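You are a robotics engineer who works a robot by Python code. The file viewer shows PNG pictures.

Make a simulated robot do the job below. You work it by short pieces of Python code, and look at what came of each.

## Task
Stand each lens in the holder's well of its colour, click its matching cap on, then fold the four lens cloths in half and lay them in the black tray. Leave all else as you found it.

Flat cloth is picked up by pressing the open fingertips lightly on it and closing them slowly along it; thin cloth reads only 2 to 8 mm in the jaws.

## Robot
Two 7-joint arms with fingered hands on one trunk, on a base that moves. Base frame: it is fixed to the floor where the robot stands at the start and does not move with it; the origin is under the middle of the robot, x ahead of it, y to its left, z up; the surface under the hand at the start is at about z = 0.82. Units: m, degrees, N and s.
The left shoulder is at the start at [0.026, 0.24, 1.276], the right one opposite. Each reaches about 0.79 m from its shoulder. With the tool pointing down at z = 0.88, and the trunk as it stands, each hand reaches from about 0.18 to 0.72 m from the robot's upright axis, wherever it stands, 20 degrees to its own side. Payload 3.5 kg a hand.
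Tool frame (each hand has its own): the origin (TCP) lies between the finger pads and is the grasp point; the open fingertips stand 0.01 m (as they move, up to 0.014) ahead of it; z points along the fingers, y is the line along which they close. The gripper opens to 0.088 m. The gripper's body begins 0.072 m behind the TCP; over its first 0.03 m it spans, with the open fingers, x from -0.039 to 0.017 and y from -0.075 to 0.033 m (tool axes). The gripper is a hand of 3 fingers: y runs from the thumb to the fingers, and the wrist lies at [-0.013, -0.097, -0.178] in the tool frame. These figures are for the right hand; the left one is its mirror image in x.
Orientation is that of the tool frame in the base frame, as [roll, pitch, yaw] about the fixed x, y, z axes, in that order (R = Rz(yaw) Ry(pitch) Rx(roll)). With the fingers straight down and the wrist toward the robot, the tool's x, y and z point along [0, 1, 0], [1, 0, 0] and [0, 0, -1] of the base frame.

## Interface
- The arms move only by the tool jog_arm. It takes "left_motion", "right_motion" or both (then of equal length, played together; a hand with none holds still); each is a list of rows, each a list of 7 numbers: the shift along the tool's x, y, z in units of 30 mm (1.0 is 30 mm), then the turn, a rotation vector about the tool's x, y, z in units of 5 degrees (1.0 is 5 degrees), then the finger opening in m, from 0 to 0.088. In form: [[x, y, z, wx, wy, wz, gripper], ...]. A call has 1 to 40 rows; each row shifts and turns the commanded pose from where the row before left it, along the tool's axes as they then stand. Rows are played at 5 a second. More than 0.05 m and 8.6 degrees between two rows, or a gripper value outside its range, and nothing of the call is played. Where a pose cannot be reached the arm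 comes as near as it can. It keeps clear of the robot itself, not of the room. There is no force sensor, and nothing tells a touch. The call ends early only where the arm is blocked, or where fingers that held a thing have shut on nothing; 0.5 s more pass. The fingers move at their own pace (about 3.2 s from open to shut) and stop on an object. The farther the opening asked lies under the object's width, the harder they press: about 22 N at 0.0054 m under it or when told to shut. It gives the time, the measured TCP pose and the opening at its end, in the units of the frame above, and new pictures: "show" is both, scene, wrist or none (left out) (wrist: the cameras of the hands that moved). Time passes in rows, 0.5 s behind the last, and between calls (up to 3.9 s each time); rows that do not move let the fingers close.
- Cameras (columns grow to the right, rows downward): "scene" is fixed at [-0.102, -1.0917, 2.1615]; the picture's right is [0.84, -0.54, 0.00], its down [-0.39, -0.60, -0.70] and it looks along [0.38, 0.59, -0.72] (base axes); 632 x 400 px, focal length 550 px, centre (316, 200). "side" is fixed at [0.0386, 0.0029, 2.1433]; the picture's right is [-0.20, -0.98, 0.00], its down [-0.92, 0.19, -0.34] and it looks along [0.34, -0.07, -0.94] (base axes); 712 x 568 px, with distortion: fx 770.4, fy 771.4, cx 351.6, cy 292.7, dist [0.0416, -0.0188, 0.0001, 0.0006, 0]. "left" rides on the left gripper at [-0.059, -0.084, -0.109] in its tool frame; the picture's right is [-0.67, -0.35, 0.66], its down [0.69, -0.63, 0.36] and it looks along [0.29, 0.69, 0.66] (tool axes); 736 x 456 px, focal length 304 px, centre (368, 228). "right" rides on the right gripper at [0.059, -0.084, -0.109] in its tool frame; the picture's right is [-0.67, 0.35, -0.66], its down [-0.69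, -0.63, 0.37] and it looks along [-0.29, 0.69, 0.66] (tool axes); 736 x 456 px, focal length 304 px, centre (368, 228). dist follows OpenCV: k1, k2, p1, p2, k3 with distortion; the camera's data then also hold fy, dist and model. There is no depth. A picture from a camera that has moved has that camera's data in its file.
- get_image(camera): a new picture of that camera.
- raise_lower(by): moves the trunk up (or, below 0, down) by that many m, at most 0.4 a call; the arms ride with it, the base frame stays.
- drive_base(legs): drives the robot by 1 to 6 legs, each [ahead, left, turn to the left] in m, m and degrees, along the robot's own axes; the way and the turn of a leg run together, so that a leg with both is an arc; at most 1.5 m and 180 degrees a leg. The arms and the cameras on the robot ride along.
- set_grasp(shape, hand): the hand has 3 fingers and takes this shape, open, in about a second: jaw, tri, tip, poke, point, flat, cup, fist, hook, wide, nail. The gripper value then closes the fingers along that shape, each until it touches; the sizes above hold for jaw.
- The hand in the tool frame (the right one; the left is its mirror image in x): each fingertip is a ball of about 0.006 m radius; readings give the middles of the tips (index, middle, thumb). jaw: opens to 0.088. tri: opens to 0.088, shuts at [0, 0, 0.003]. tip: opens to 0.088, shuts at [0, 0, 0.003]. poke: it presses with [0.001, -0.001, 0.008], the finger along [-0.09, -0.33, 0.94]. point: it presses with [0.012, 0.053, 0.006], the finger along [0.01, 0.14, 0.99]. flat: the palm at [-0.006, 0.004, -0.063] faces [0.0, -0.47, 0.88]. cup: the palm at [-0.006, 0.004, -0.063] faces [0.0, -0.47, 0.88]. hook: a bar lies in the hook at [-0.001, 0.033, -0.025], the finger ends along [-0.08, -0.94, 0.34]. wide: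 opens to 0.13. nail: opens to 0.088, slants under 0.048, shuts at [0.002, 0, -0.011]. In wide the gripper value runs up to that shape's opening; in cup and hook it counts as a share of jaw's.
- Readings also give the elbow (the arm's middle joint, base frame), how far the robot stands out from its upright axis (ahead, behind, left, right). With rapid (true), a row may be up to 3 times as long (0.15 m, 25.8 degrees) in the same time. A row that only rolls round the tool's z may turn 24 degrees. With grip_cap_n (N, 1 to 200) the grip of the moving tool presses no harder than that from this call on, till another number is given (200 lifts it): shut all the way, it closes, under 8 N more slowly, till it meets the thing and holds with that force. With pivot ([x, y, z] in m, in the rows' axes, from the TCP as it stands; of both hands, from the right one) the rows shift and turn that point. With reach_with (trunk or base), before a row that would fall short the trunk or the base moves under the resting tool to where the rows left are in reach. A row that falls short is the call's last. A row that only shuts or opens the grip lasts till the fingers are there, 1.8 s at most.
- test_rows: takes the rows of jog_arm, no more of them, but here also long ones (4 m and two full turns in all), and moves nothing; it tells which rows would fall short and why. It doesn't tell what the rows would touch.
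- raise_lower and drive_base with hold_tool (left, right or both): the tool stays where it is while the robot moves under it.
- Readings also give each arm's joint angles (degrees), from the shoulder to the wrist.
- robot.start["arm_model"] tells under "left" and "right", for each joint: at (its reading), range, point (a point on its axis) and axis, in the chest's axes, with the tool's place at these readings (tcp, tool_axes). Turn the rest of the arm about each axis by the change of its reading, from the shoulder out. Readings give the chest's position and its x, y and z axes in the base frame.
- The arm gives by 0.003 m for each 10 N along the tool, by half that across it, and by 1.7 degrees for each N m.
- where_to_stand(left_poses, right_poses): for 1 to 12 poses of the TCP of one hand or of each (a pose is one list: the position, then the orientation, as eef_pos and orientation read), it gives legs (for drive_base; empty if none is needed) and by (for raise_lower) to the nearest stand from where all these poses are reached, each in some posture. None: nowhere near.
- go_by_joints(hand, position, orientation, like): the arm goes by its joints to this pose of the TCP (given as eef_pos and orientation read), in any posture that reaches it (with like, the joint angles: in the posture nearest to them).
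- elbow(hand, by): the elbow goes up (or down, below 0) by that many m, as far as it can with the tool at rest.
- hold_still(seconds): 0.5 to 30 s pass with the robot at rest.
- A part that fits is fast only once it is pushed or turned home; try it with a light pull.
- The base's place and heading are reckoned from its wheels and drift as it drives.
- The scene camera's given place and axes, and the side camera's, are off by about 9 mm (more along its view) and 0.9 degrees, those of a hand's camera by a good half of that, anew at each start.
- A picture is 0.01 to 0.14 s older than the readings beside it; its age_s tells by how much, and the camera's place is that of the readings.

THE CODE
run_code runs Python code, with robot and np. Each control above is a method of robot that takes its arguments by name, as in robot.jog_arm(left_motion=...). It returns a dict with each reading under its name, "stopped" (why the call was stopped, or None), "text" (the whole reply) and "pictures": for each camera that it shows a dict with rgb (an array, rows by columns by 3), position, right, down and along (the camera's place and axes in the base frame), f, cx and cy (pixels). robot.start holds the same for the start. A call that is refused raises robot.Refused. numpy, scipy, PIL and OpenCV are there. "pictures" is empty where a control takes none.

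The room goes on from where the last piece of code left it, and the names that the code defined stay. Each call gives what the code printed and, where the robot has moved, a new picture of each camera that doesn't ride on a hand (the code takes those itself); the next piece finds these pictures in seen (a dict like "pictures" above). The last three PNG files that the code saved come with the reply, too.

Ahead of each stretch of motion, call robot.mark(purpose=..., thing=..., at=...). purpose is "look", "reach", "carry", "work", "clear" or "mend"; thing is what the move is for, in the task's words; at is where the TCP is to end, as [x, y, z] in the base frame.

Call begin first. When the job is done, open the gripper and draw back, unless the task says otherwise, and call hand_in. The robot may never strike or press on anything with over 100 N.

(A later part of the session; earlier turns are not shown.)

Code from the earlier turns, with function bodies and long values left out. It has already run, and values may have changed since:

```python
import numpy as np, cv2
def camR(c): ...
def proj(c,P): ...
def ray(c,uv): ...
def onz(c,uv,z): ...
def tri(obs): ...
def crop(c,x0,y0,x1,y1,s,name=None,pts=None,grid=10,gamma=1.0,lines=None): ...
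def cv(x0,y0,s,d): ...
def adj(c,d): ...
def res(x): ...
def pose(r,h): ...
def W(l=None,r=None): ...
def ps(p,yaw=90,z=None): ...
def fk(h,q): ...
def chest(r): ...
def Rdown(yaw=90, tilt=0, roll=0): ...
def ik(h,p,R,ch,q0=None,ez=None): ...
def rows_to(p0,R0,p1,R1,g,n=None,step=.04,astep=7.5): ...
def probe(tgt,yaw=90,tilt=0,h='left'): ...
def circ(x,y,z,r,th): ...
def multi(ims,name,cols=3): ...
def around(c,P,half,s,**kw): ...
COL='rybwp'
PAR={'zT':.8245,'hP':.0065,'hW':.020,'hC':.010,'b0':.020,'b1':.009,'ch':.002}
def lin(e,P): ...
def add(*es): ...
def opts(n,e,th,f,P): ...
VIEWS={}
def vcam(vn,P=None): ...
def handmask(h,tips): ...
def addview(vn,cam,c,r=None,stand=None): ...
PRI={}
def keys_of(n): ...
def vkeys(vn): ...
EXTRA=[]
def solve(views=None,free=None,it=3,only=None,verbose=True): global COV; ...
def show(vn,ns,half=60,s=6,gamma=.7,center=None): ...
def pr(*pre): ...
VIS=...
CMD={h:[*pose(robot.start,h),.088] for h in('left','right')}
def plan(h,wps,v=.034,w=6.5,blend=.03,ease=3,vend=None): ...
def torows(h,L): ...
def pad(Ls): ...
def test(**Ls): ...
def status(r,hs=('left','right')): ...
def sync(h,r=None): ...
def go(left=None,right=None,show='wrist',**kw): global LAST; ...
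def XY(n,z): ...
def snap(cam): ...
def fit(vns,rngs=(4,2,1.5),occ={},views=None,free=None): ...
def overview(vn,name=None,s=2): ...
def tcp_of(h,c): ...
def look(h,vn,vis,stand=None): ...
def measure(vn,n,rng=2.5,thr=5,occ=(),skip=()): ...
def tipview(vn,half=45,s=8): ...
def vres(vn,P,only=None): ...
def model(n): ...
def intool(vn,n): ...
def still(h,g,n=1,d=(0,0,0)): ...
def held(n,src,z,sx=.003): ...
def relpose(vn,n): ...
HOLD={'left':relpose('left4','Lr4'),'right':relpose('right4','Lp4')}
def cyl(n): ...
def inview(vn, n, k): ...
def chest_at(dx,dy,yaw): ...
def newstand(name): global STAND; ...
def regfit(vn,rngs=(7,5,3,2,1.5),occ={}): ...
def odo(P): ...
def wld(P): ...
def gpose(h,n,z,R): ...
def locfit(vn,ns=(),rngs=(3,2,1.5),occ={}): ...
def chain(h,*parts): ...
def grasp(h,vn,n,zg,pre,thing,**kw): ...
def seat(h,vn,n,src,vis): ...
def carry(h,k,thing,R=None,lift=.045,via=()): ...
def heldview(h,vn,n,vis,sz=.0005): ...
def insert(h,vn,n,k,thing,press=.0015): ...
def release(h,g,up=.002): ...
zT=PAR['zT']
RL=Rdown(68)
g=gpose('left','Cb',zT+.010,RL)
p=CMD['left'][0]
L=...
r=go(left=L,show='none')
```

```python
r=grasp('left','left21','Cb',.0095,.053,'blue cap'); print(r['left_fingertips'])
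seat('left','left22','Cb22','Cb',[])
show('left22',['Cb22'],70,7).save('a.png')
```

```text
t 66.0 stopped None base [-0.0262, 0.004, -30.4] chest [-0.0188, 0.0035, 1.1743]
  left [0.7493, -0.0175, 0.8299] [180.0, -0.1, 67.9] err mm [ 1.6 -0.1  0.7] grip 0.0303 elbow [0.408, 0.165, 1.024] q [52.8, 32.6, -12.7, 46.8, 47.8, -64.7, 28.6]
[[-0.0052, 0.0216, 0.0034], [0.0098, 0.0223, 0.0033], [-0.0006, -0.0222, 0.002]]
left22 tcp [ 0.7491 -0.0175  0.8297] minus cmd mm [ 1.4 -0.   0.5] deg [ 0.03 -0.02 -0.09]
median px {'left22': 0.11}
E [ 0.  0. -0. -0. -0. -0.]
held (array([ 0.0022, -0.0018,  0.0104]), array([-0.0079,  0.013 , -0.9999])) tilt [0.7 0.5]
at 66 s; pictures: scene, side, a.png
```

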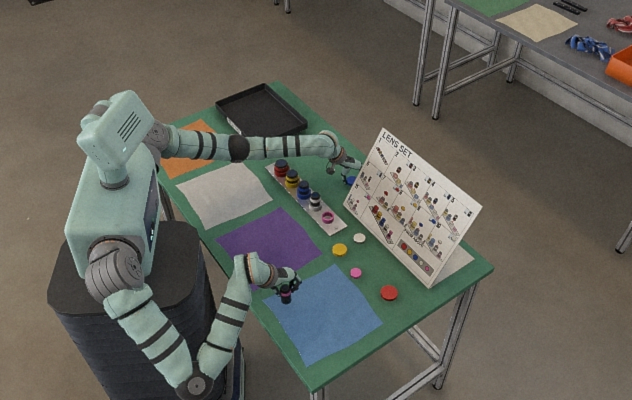

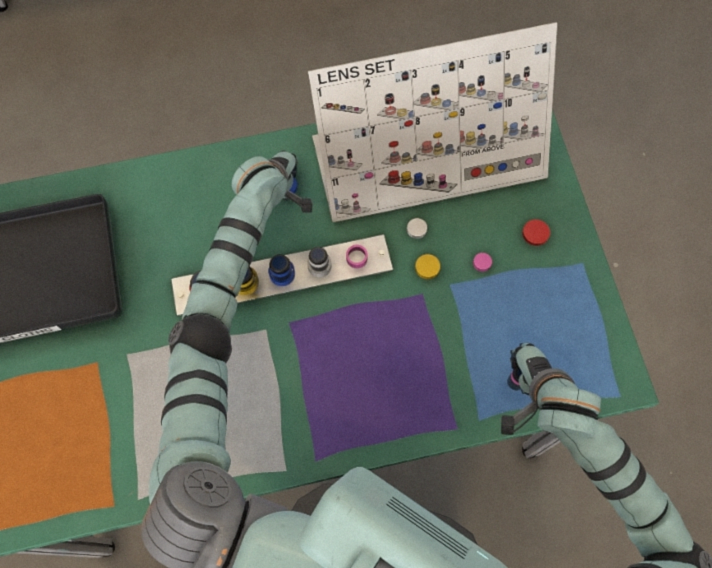

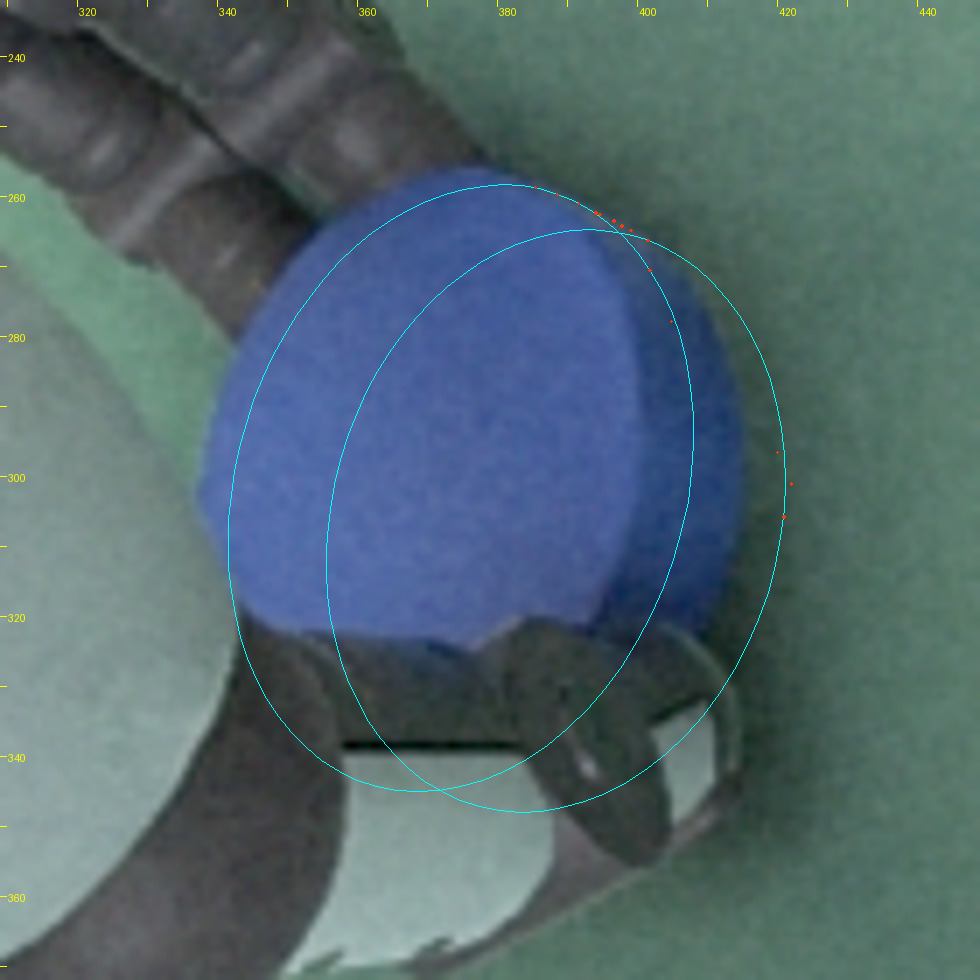

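```python
def thumbmask(vn):
    v=VIEWS[vn]; h=v['cam']; img=v['img']; M=np.zeros((456,736),np.uint8)
    ty=-v['tips'][2][1]; top=320+(ty-.0222)*1500-4
    poly=np.array([(0,245),(240,232),(290,242),(322,268),(340,298),(346,top),(376,top+2),(385,top-1),(408,top),(420,top+14),(420,top+50),(330,420),(0,456)],float)
    if h=='right': poly[:,0]=738-poly[:,0]; poly[:,1]+=2
    cv2.fillPoly(M,[poly.astype(np.int32)],1); v['mask_thumb']=M
def capfit(vn,n,others=True,rngs=(7,5,3,2,1.5),free_E=False):
    v=VIEWS[vn]; thumbmask(vn); keep=v['mask']; v['mask']=v['mask_thumb']
    for rng in rngs:
        measure(vn,n,rng,thr=3.5)
        solve(views=[vn],free=[a+n for a in 'xyzab'],it=2,verbose=False,only=[n])
    v['mask']=keep
    r_=vres(vn,PAR,[n]); t,ax=relpose(vn,n)
    print(n,'N',len(r_),'median px',round(np.median(abs(r_))*.6,2),'in tool',t,ax,'tilt',np.degrees([PAR['a'+n],PAR['b'+n]]).round(1),'sd',[round(COV[a+n]*1000,2) for a in 'xyzab'])
    return t,ax
v=VIEWS['left22']; P=wld(v['p']+v['R']@[.002,0,.007]); held('Cb22',P,P[2]); PRI['zCb22']=(P[2],.003); PRI['aCb22']=PRI['bCb22']=(0,.1)
HOLD['left']=capfit('left22','Cb22')
show('left22',['Cb22'],70,7).save('a.png')
```

```text
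Cb22 N 49 median px 0.18 in tool [ 0.0025 -0.0012  0.0072] [ 0.0363  0.0267 -0.999 ] tilt [-1.3  2.2] sd [np.float64(0.88), np.float64(0.12), np.float64(0.93), np.float64(12.38), np.float64(10.78)]
at 66 s; pictures: a.png
```

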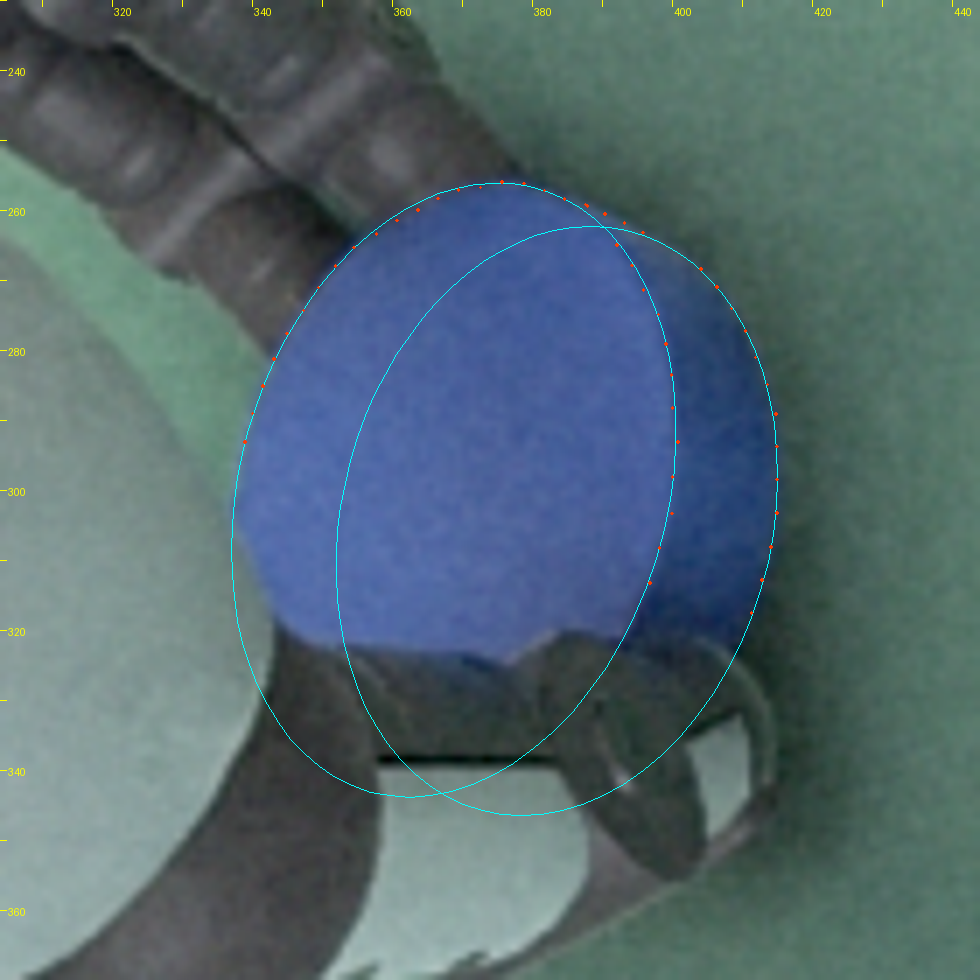

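```python
p=CMD['left'][0]
L=plan('left',[(p+[0,0,.03],None,0,.015),([.68,0.,.93],None,0,.03),([.53,.0,.945],Rdown(62),0,.032)],ease=2)
print(test(left=L))
robot.mark(purpose='carry',thing='blue cap',at=[.53,0,.945])
r=go(left=L,show='none')
assert r['left_grip_width']>.02 and not r['stopped']
robot.mark(purpose='carry',thing='pink lens',at=[.42,-.03,.914])
r=robot.drive_base(legs=[[0,0,42]]); LAST=r; sync('left'); sync('right'); status(r)
newstand('B')
for k,n in zip('rybw',('Lr6','Ly12','Lb16','Lw20')): PAR['xL'+k+'in'],PAR['yL'+k+'in']=PAR['xW'+k],PAR['yW'+k]
look('right','right23',['Wp','Ww','Wb','Wy','Wr','Lrin','Lyin','Lbin','Lwin']); overview('right23','a.png')
look('left','left23',['Wr','Lrin']); overview('left23','b.png')
```

```text
([12], ['every row is in reach'])
t 68.8 stopped None base [-0.0262, 0.004, -30.4] chest [-0.0188, 0.0039, 1.174]
  left [0.5311, 0.0001, 0.944] [179.9, 0.0, 62.2] err mm [ 1.1  0.1 -1. ] grip 0.0292 elbow [0.347, 0.278, 0.969] q [27.7, 41.1, -7.4, 121.7, 71.2, -118.7, 74.1]
t 71.2 stopped None base [-0.0251, 0.0048, 12.5] chest [-0.0182, 0.0084, 1.174]
  left [0.3878, 0.379, 0.9446] [180.0, 0.1, 105.0] err mm [0. 0. 0.] grip 0.0307 elbow [0.065, 0.459, 0.97] q [27.9, 41.1, -7.4, 121.7, 71.4, -118.9, 74.2]
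  right [0.4234, -0.0248, 0.9141] [180.0, 0.0, 127.9] err mm [0. 0. 0.] grip 0.0211 elbow [0.266, -0.338, 0.968] q [32.8, 38.9, -29.2, 128.6, 68.5, -107.7, 66.7]
right23 tcp [ 0.4235 -0.0247  0.9142] minus cmd mm [0.1 0.1 0.1] deg [0.06 0.05 0.03]
left23 tcp [0.3882 0.3791 0.9445] minus cmd mm [ 0.4  0.1 -0.1] deg [ 0.01 -0.03 -0.  ]
at 71 s; pictures: scene, side, a.png, b.png
```

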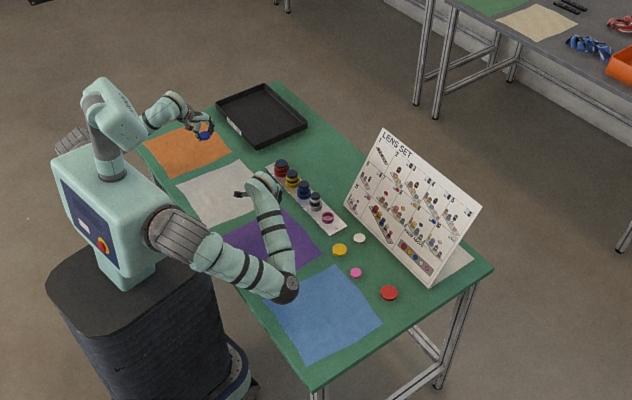

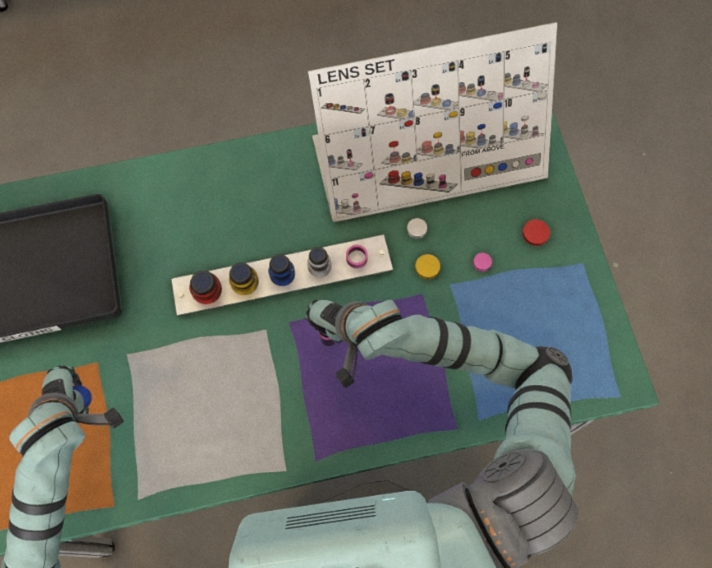

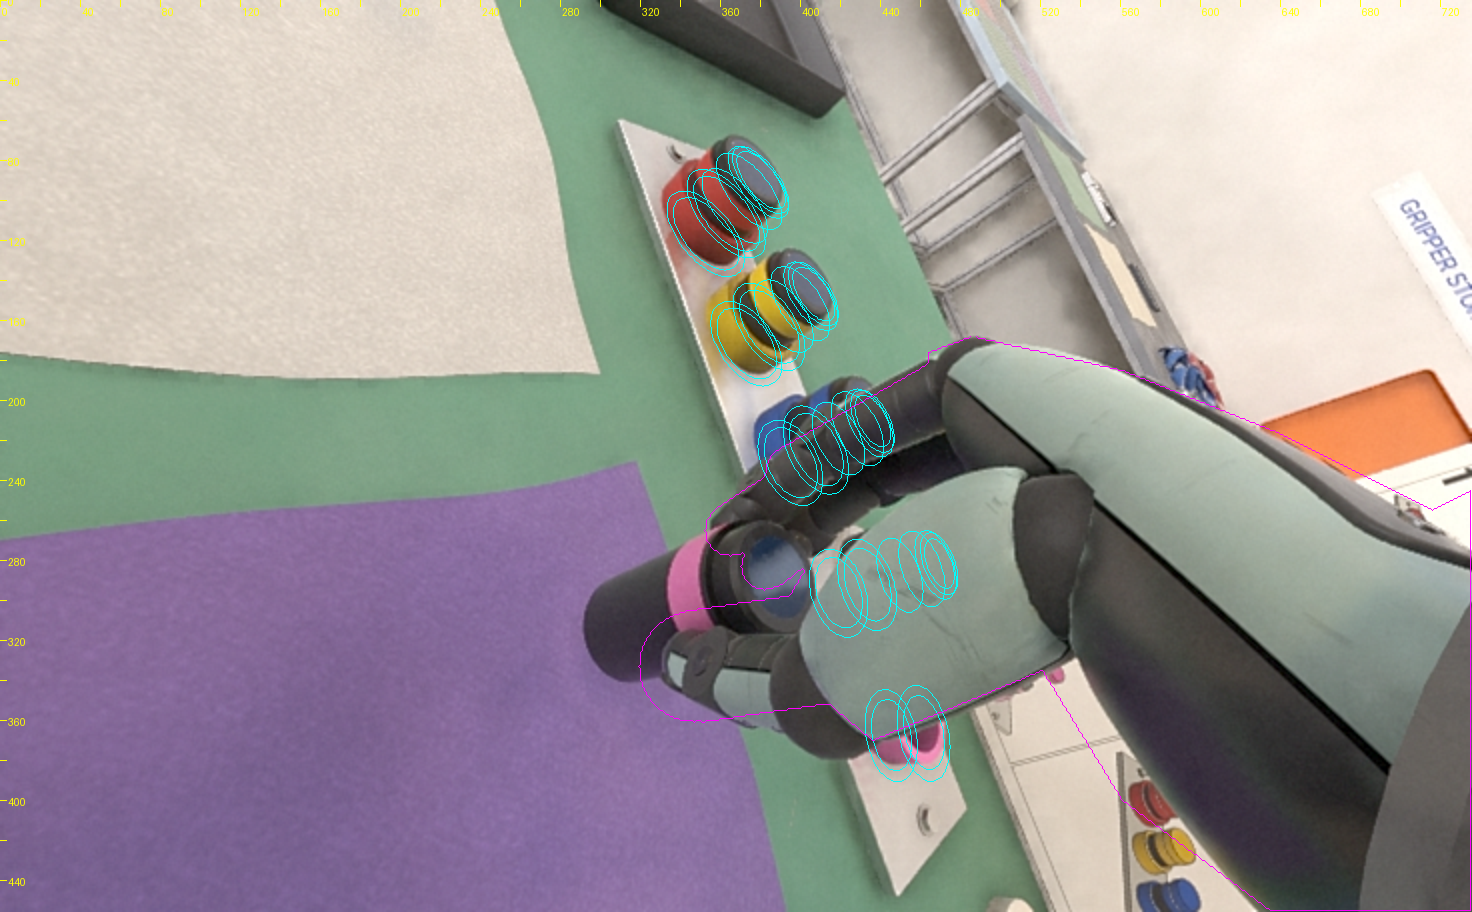

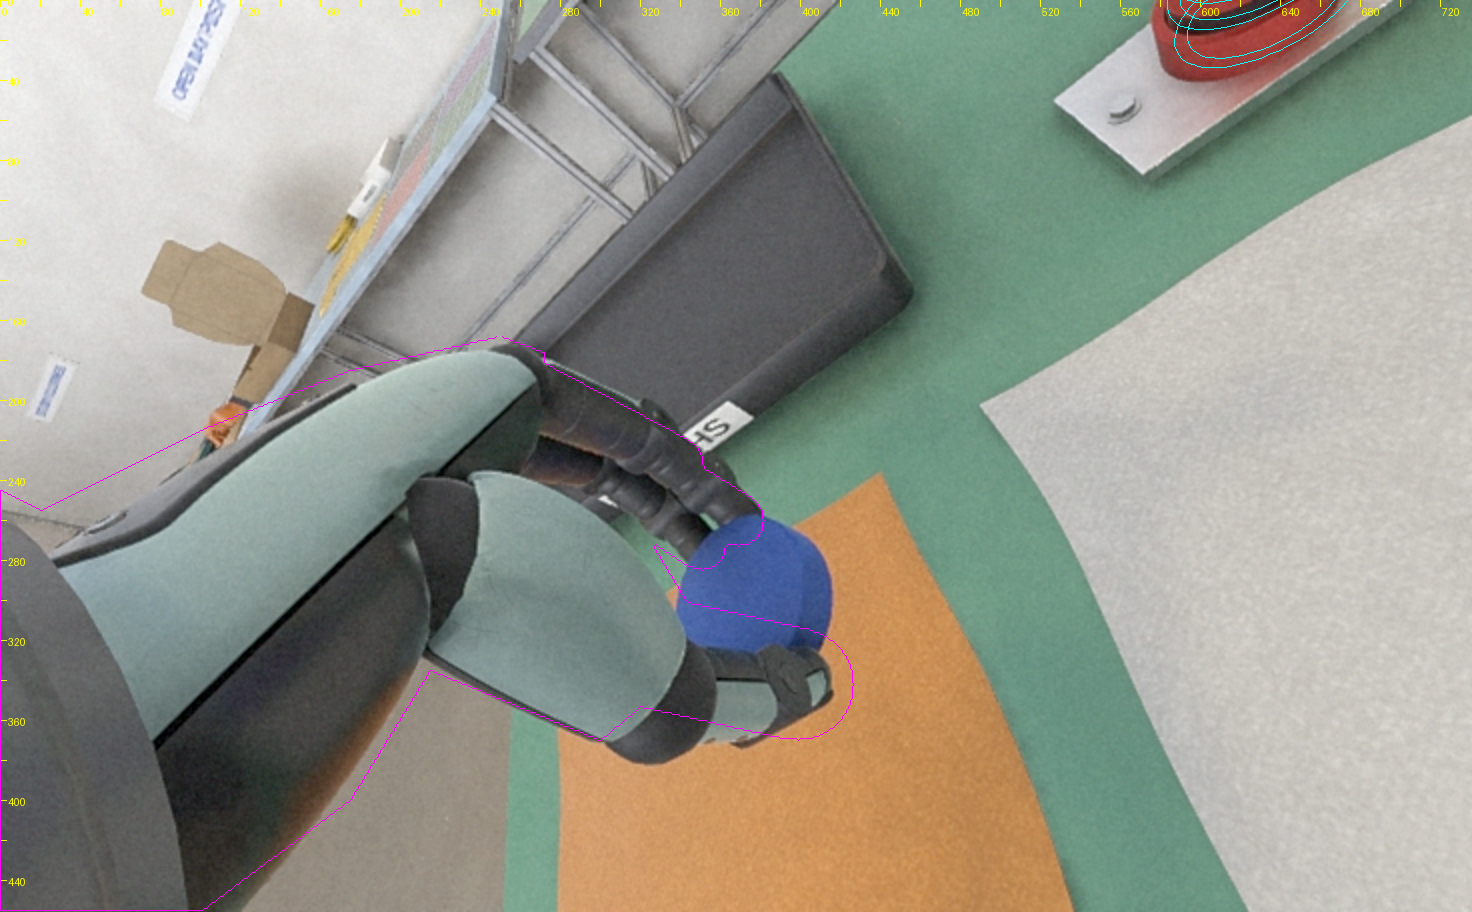

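```python
VIEWS['right23']['pts']={'hNL':np.array([309.5,60]),'hFR':np.array([483,404.5]),'hNR':np.array([449,447.5]),'wFR':np.array([300,187.]),'pFL':np.array([318.5,230.5])}
VIEWS['left23']['pts']={'hFL':np.array([527,50.5]),'hNL':np.array([571.5,87]),'wFL':np.array([490,202.]),'oFR':np.array([440.5,236])}
PAR['SB1']=-.001; PAR['SB2']=0
solve(views=['right23','left23'],free=['SB0','SB1','SB2'],it=8); pr('SB')
_measure1=measure
def measure(vn,n,rng=2.5,thr=5,occ=(),skip=()):
    # a well with its lens in: only the outer edges, and the lens hides the far side
    if n[0]=='W' and VIEWS[vn].get('filled',FILLED).count(n[1]):
        k=n[1]; zP=PAR['zT']+PAR['hP']; occ=list(occ)+[(PAR['x'+n],PAR['y'+n],zP,zP+PAR['hL'+k],PAR['rL'+k]+.001)]; skip=tuple(skip)+(1,4)
    _measure1(vn,n,rng,thr,occ,skip)
FILLED='rybw'
for vn in VIEWS:
    if vn not in('right23','left23'): VIEWS[vn]['filled']=''
VIS['right23']=['Wr','Wy','Lrin','Lyin']; VIS['left23']=['Wr']
for k in COL:
    for a in 'xy':
        PAR.setdefault(a+'L'+k+'in',PAR[a+'W'+k]); EXTRA.append(({a+'L'+k+'in':1,a+'W'+k:-1},.0006))
fit(['right23','left23'],rngs=(3,2,1.5)); pr('SB','xLrin','yLrin','xLyin','yLyin','xW','yW','zT')
overview('right23','a.png')
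HOLD['right']=relpose('right5','Lp5'); HOLD['right'][0][2]=.0465
r=carry('right','p','pink lens',Rdown(102),lift=0)
heldview('right','right24','Lp24',['Wp','Ww','Wb','Lwin','Lbin'],sz=.0004)
locfit('right24',['Lp24','Lwin','Lbin'],occ={'Wp':[cyl('Lp24')]})
print(relpose('right24','Lp24'),'offset mm',(XY('Wp',0)-XY('Lp24',0))*1000,np.degrees([PAR['aLp24'],PAR['bLp24']]))
show('right24',['Wp','Lp24'],85,6).save('b.png'); overview('right24','c.png')
```

```text
median px {'right23': 0.42, 'left23': 0.36}
{'SB0': ((-0.4), (0.3)), 'SB1': ((-0.9), (0.2)), 'SB2': ((-0.8), (1.3))}
median px {'side0': 0.12, 'scene0': 0.16, 'left0': 0.17, 'right0': 0.14, 'left1': 0.17, 'right1': 0.13, 'left2': 0.19, 'right2': 0.2, 'side2': 0.2, 'scene2': 0.32, 'left3': 0.15, 'right3': 0.26, 'left4': 0.17, 'right4': 0.28, 'left5': 0.16, 'right5': 0.17, 'left6': 0.16, 'left7': 0.17, 'left8': 0.14, 'left9': 0.22, 'left10': 0.17, 'left11': 0.13, 'left12': 0.13, 'left13': 0.22, 'left14': 0.23, 'left15': 0.14, 'left16': 0.14, 'left17': 0.19, 'left18': 0.15, 'left19': 0.14, 'left20': 0.14, 'left21': 0.19, 'left22': 0.18, 'right23': 0.13, 'left23': 0.15}
{'zT': ((818.9), (0.3)), 'xWr': ((571.3), (0.3)), 'yWr': ((172.1), (0.3)), 'xWy': ((572.5), (0.3)), 'yWy': ((102.2), (0.3)), 'xWb': ((573.7), (0.3)), 'yWb': ((32.3), (0.3)), 'xWw': ((574.8), (0.3)), 'yWw': ((-37.7), (0.2)), 'xWp': ((575.9), (0.3)), 'yWp': ((-107.7), (0.2)), 'xLrin': ((571.7), (0.4)), 'yLrin': ((172.6), (0.4)), 'SB0': ((-0.5), (0.5)), 'SB1': ((-1.2), (0.5)), 'SB2': ((-1.1), (1.7)), 'xLyin': ((573.3), (0.4)), 'yLyin': ((103.3), (0.3))}
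([10], ['every row is in reach'])
t 73.7 stopped None base [-0.0251, 0.0048, 12.5] chest [-0.0178, 0.0086, 1.174]
  right [0.5752, -0.1054, 0.897] [-180.0, 0.1, 102.1] err mm [-0.4 -0.6 -0.4] grip 0.0211 elbow [0.29, -0.335, 0.989] q [38.3, 40.1, -22.0, 101.5, 59.4, -97.9, 65.7]
right24 tcp [ 0.5752 -0.1055  0.897 ] minus cmd mm [-0.4 -0.7 -0.4] deg [-0.03  0.01  0.15]
median px {'right24': 0.16}
E [ 0.5  0.1  0.7 -0.2 -0.1 -0.1]
(array([-0.0022,  0.0009,  0.0471]), array([ 0.0039, -0.0045, -1.    ])) offset mm [-0.5243  0.7993  0.    ] [-0.2052 -0.2953]
at 74 s; pictures: scene, side, a.png, b.png, c.png
```

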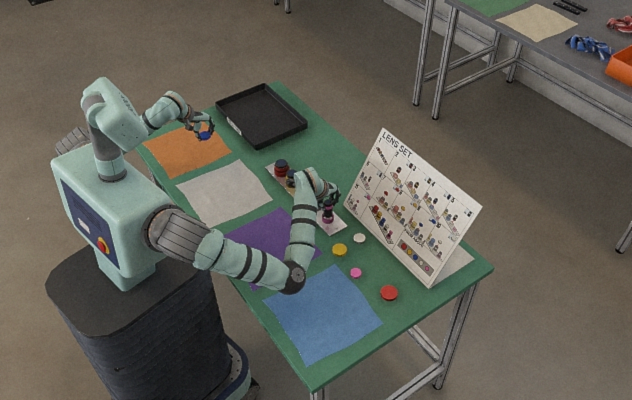

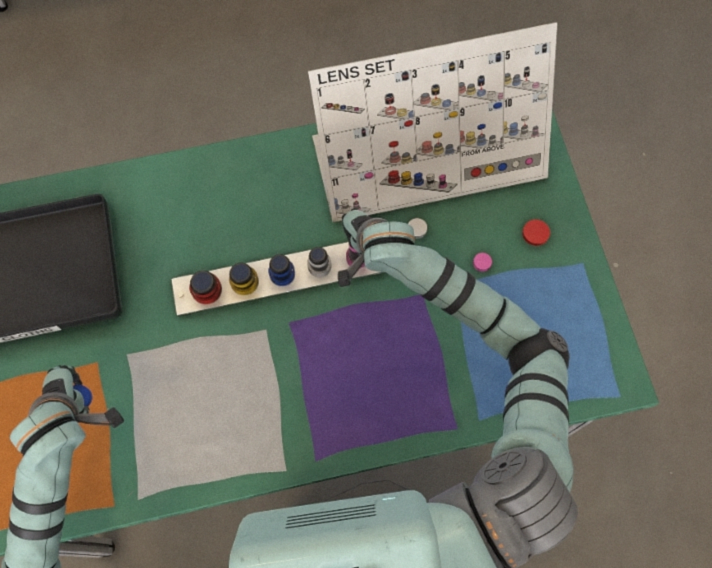

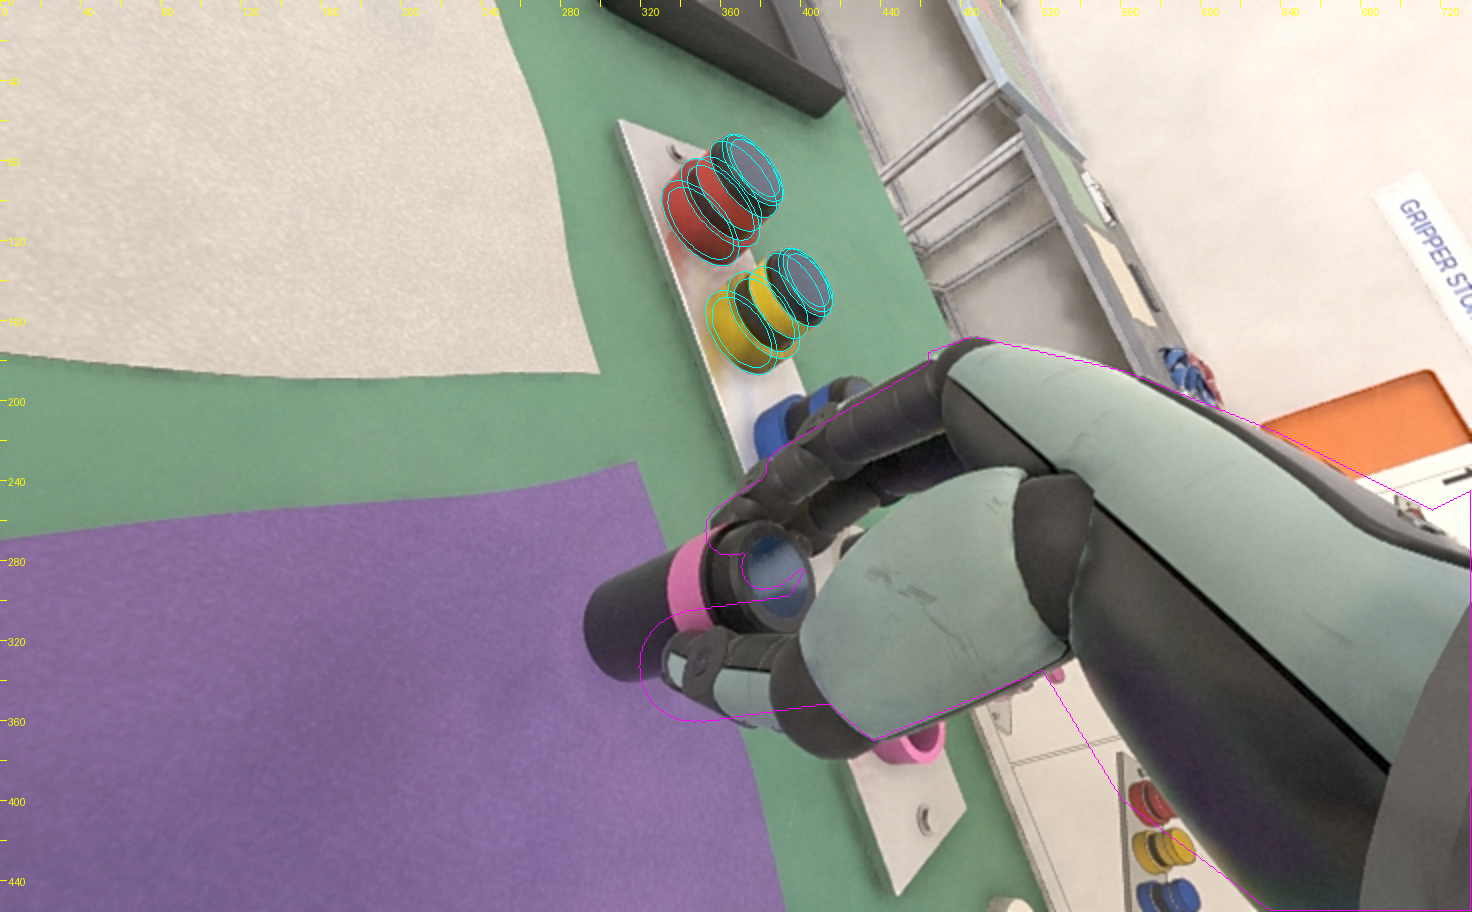

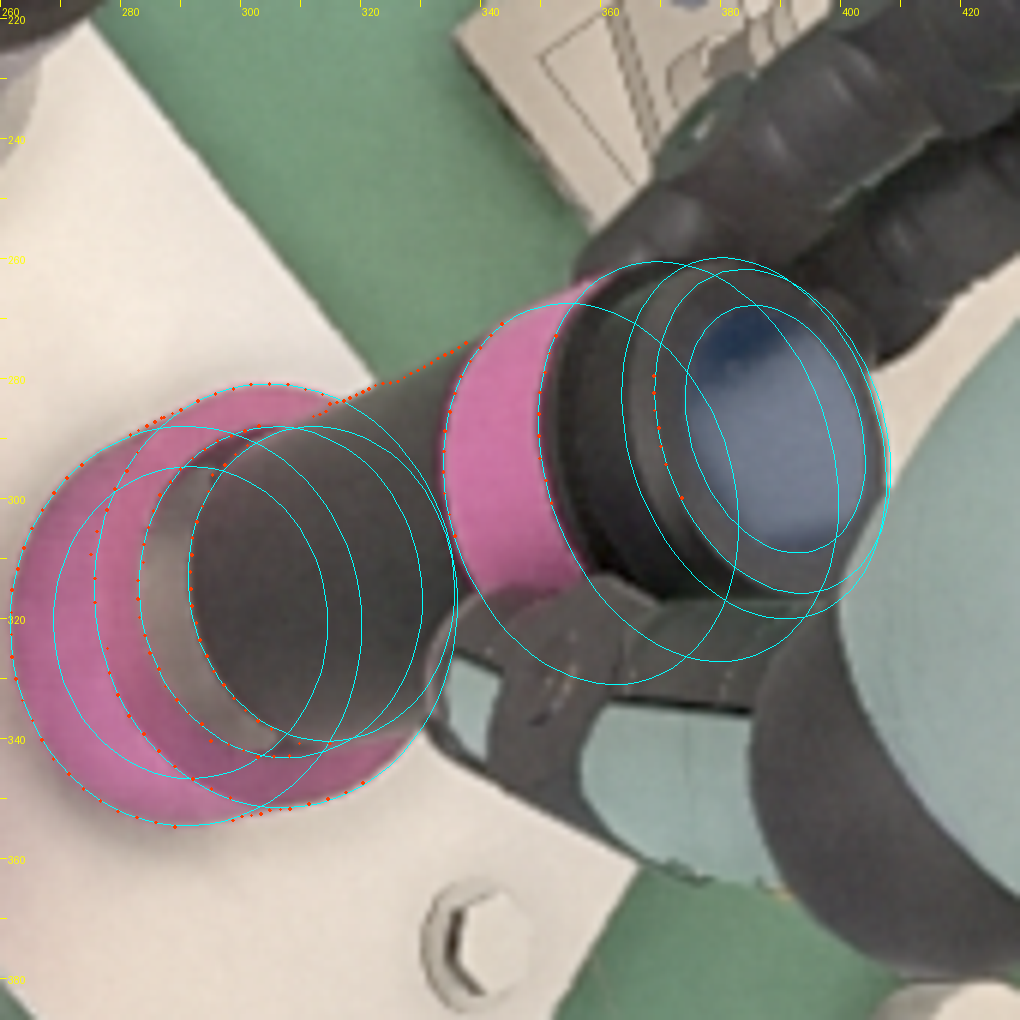

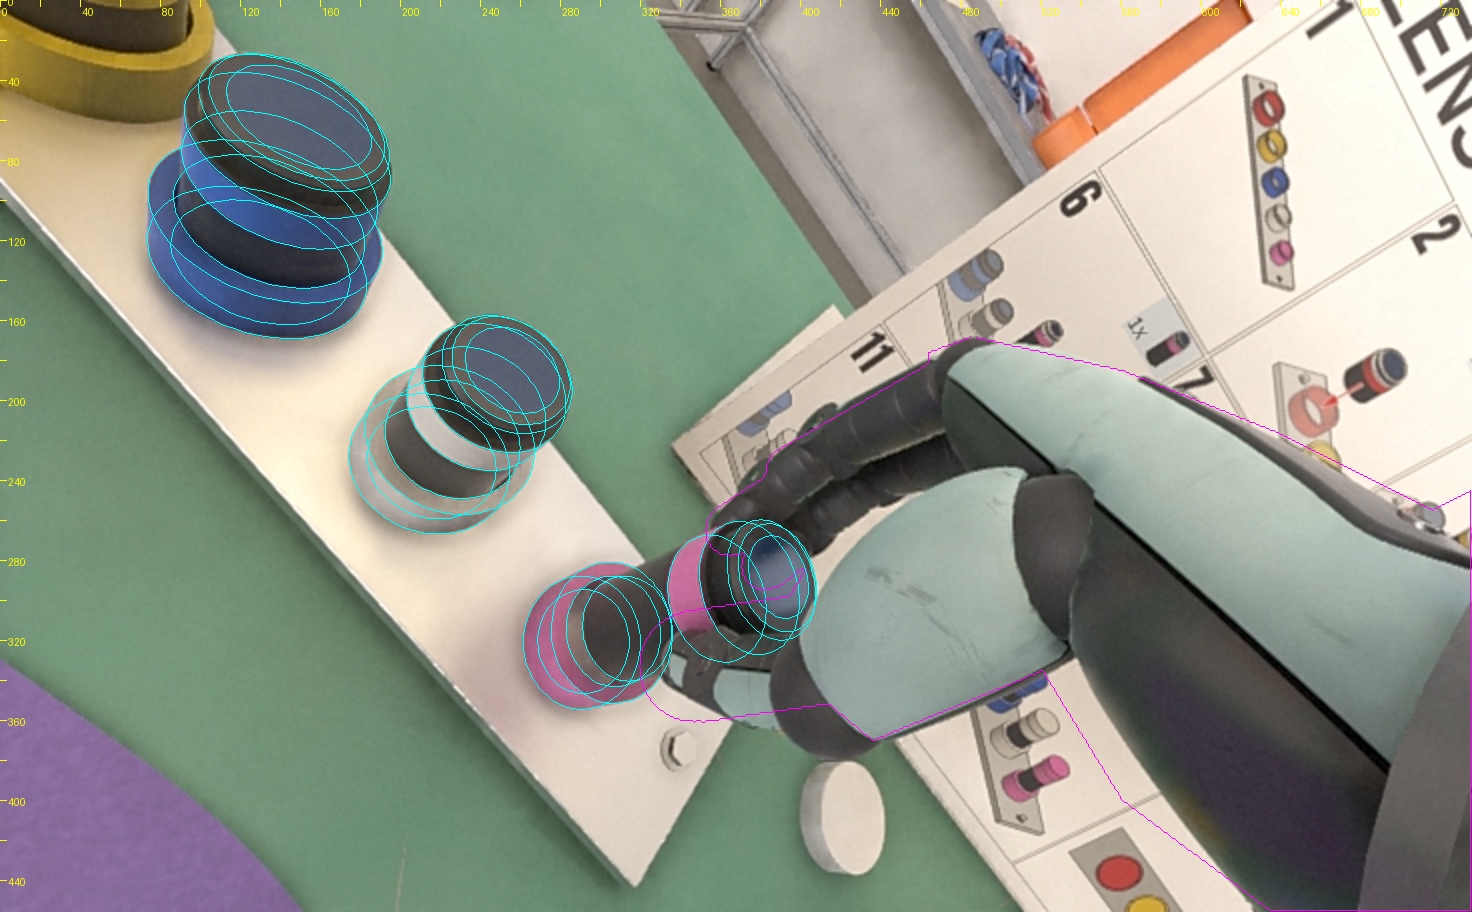

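```python
HOLD['right']=relpose('right24','Lp24'); VIEWS['right24']['filled']='rybw'
r=insert('right','right24','Lp24','p','pink lens')
heldview('right','right25','Lp25',['Wp','Ww','Wb','Lwin','Lbin'],sz=.001); inview('right25','Lp25','p')
FILLED='rybwp'
show('right25',['Wp','Lp25'],85,5).save('a.png'); pr('xC','yC')
```

```text
t 75.5 stopped None base [-0.0251, 0.0048, 12.5] chest [-0.0185, 0.0086, 1.174]
  right [0.5749, -0.1043, 0.8741] [-179.9, -0.3, 102.1] err mm [-0.4 -0.2  1.9] grip 0.0211 elbow [0.283, -0.333, 0.981] q [36.7, 39.1, -23.1, 99.5, 56.1, -93.5, 63.7]
right25 tcp [ 0.575  -0.1045  0.8741] minus cmd mm [-0.3 -0.4  1.9] deg [0.11 0.03 0.14]
above floor mm 0.2 off [ 0.6 -0.7  0. ] tilt deg [-0.3 -0.4] in tool [-0.003   0.0012  0.0465]
{'xCr': ((559.0), 0), 'yCr': ((-445.2), 0), 'xCy': ((534.1), 0), 'yCy': ((-232.3), 0), 'xCb': ((749.8), 0), 'yCb': ((-8.0), 0), 'xCw': ((613.0), 0), 'yCw': ((-230.8), 0), 'xCp': ((522.0), 0), 'yCp': ((-332.8), 0), 'xCb22': ((749.2), 0), 'yCb22': ((-7.4), 0)}
at 75 s; pictures: scene, side, a.png
```

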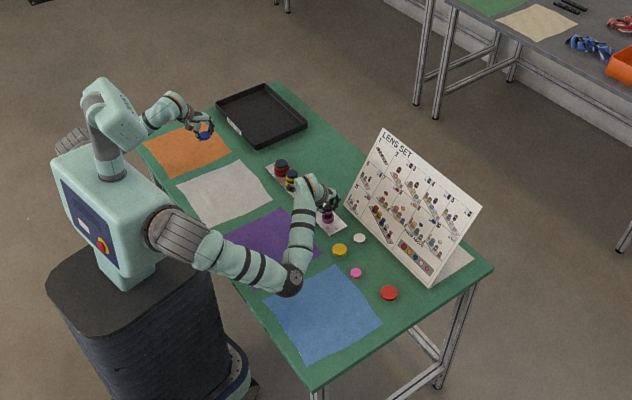

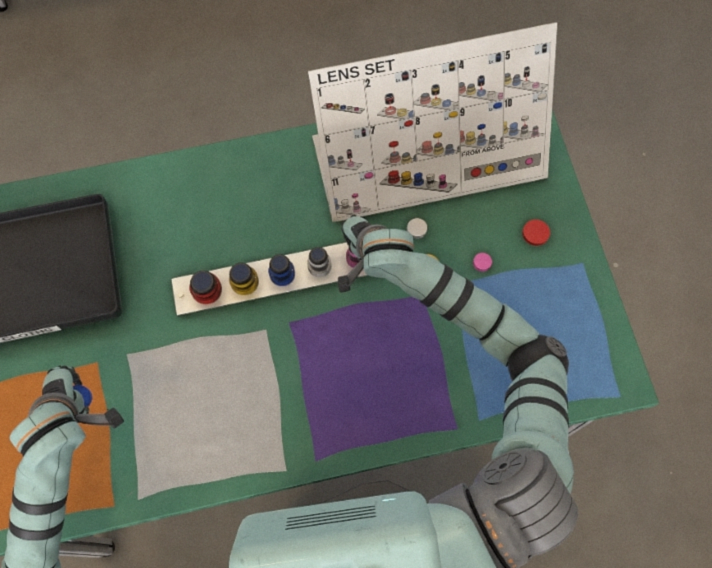

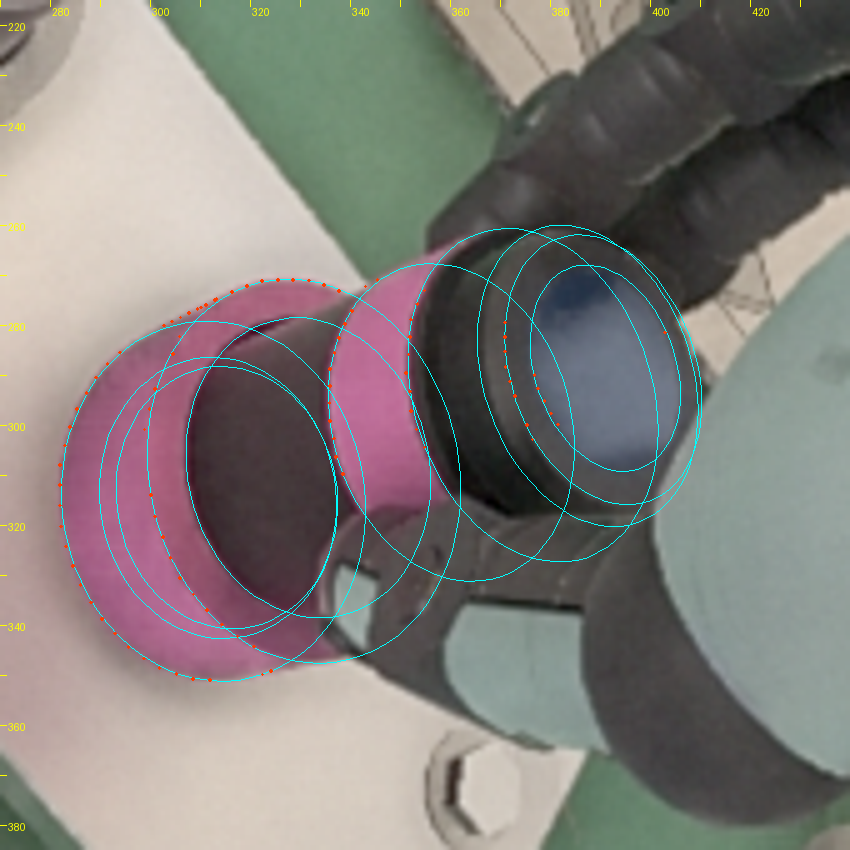

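```python
zT=PAR['zT']; RR=Rdown(86); g=gpose('right','Cr',zT+.010,RR); p=CMD['right'][0]
L=chain('right',release('right',.048,.002),([(p+[0,0,.042],None,.052,.018),(g+[0,0,.045],RR,.069,.036),(g+[0,0,.02],RR,.069,.012)],dict(ease=2)))
print(test(right=L))
robot.mark(purpose='reach',thing='red cap',at=g.round(4).tolist())
r=go(right=L,show='none'); print(r['right_fingertips'])
look('right','right26',['Cr','Cp','Cw']); fit(['right26'],rngs=(4,2,1.5)); print(intool('right26','Cr')); overview('right26','a.png')
```

```text
([18], ['every row is in reach'])
t 79.9 stopped None base [-0.0251, 0.0048, 12.5] chest [-0.0186, 0.0074, 1.1747]
  right [0.5606, -0.4426, 0.8485] [-180.0, -0.2, 86.0] err mm [ 0.5 -0.4 -0.4] grip 0.0692 elbow [0.174, -0.458, 1.019] q [8.8, 58.7, 7.0, 84.5, 69.2, -68.9, 31.5]
[[0.0044, 0.0402, 0.0036], [-0.0096, 0.0392, 0.003], [-0.0002, -0.0408, 0.0027]]
right26 tcp [ 0.5607 -0.4427  0.8486] minus cmd mm [ 0.6 -0.5 -0.2] deg [ 0.21 -0.    0.05]
median px {'side0': 0.12, 'scene0': 0.16, 'left0': 0.17, 'right0': 0.14, 'left1': 0.18, 'right1': 0.14, 'left2': 0.19, 'right2': 0.2, 'side2': 0.19, 'scene2': 0.32, 'left3': 0.15, 'right3': 0.24, 'left4': 0.17, 'right4': 0.27, 'left5': 0.16, 'right5': 0.17, 'left6': 0.16, 'left7': 0.18, 'left8': 0.14, 'left9': 0.21, 'left10': 0.18, 'left11': 0.14, 'left12': 0.13, 'left13': 0.2, 'left14': 0.22, 'left15': 0.14, 'left16': 0.14, 'left17': 0.19, 'left18': 0.15, 'left19': 0.14, 'left20': 0.14, 'left21': 0.19, 'left22': 0.18, 'right23': 0.13, 'left23': 0.15, 'right24': 0.15, 'right25': 0.17, 'right26': 0.19}
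(array([-0.001 , -0.0002,  0.0297]), array([ 0.5604, -0.4436,  0.819 ]))
at 80 s; pictures: scene, side, a.png
```

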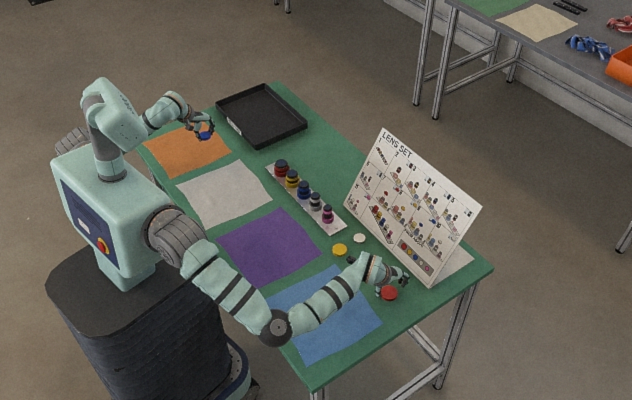

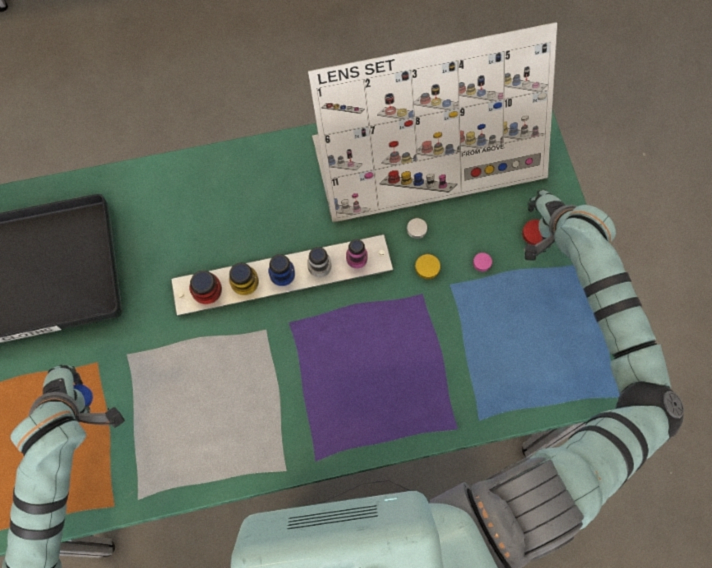

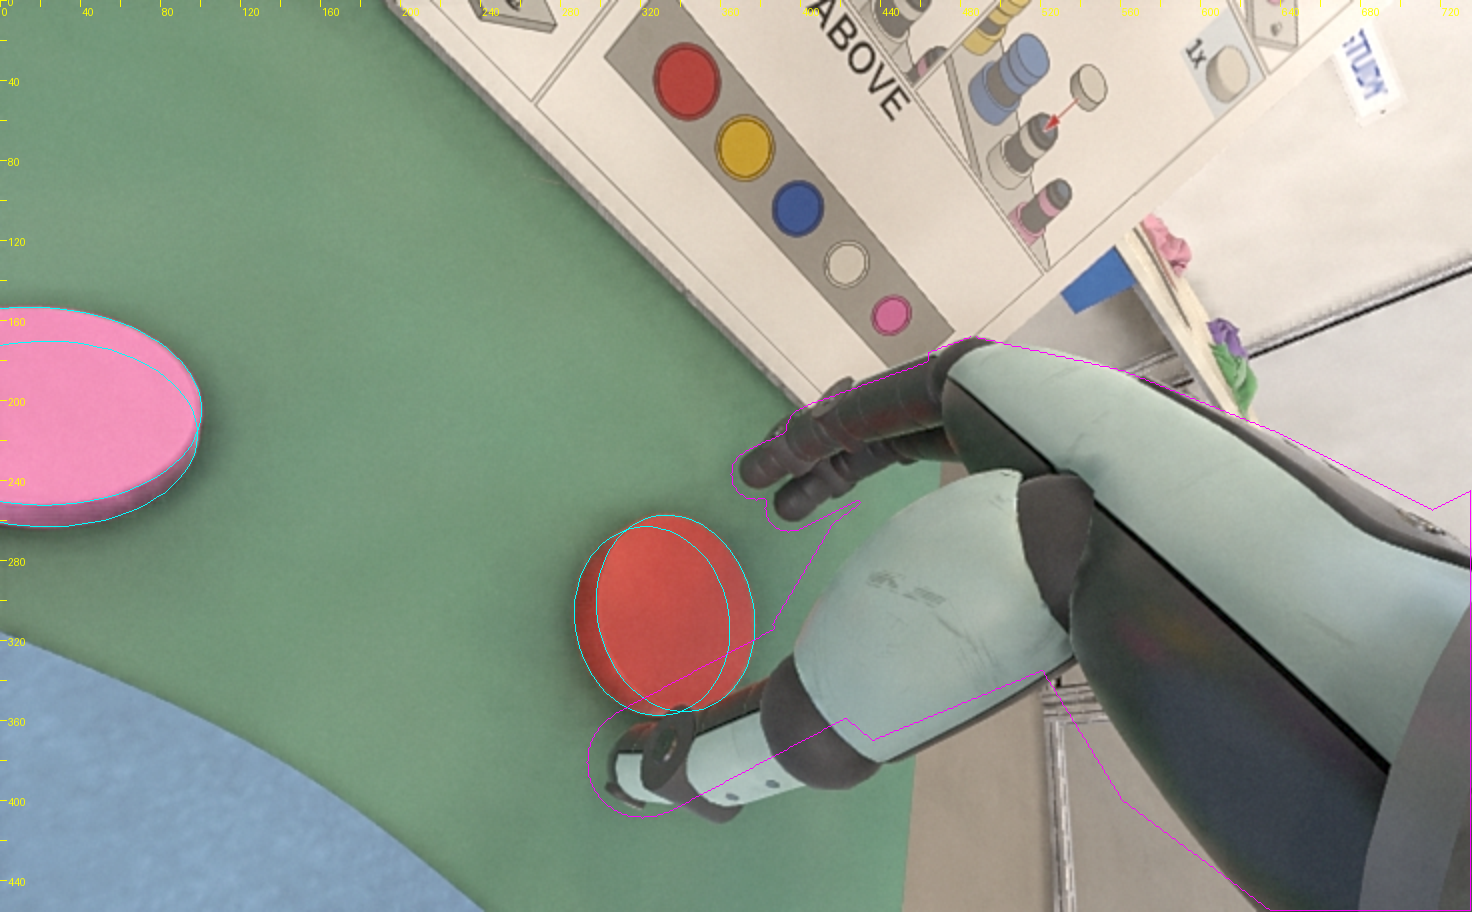

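```python
r=grasp('right','right26','Cr',.0105,.061,'red cap'); print(r['right_fingertips'])
def capseat(h,vn,n,vis=(),guess=None):
    v=look(h,vn,vis); t=np.array([.002 if h=='left' else -.002,0,.008]) if guess is None else guess[0]
    P=wld(v['p']+v['R']@t); held(n,P,P[2]); PRI['z'+n]=(P[2],.003); PRI['a'+n]=PRI['b'+n]=(0,.1)
    if guess is not None: ax=v['R']@guess[1]; PAR['a'+n]=-ax[1]; PAR['b'+n]=ax[0]
    if vis: locfit(vn)
    HOLD[h]=capfit(vn,n)
capseat('right','right27','Cr27')
show('right27',['Cr27'],70,7).save('a.png')
```

```text
t 82.6 stopped None base [-0.0251, 0.0048, 12.5] chest [-0.0186, 0.0074, 1.1747]
  right [0.5602, -0.4415, 0.8301] [-180.0, -0.2, 86.0] err mm [ 0.3 -0.1  0.4] grip 0.0374 elbow [0.173, -0.453, 1.011] q [8.9, 57.0, 6.0, 82.8, 67.2, -66.4, 30.0]
[[0.0052, 0.0237, 0.003], [-0.0098, 0.0255, 0.0026], [-0.0003, -0.0281, 0.0026]]
right27 tcp [ 0.5603 -0.4417  0.8301] minus cmd mm [ 0.4 -0.3  0.4] deg [0.22 0.01 0.06]
Cr27 N 50 median px 0.15 in tool [-0.0031 -0.0015  0.0085] [ 0.0012  0.0172 -0.9999] tilt [0.2 1. ] sd [np.float64(0.62), np.float64(0.32), np.float64(0.77), np.float64(8.51), np.float64(11.38)]
at 83 s; pictures: scene, side, a.png
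```

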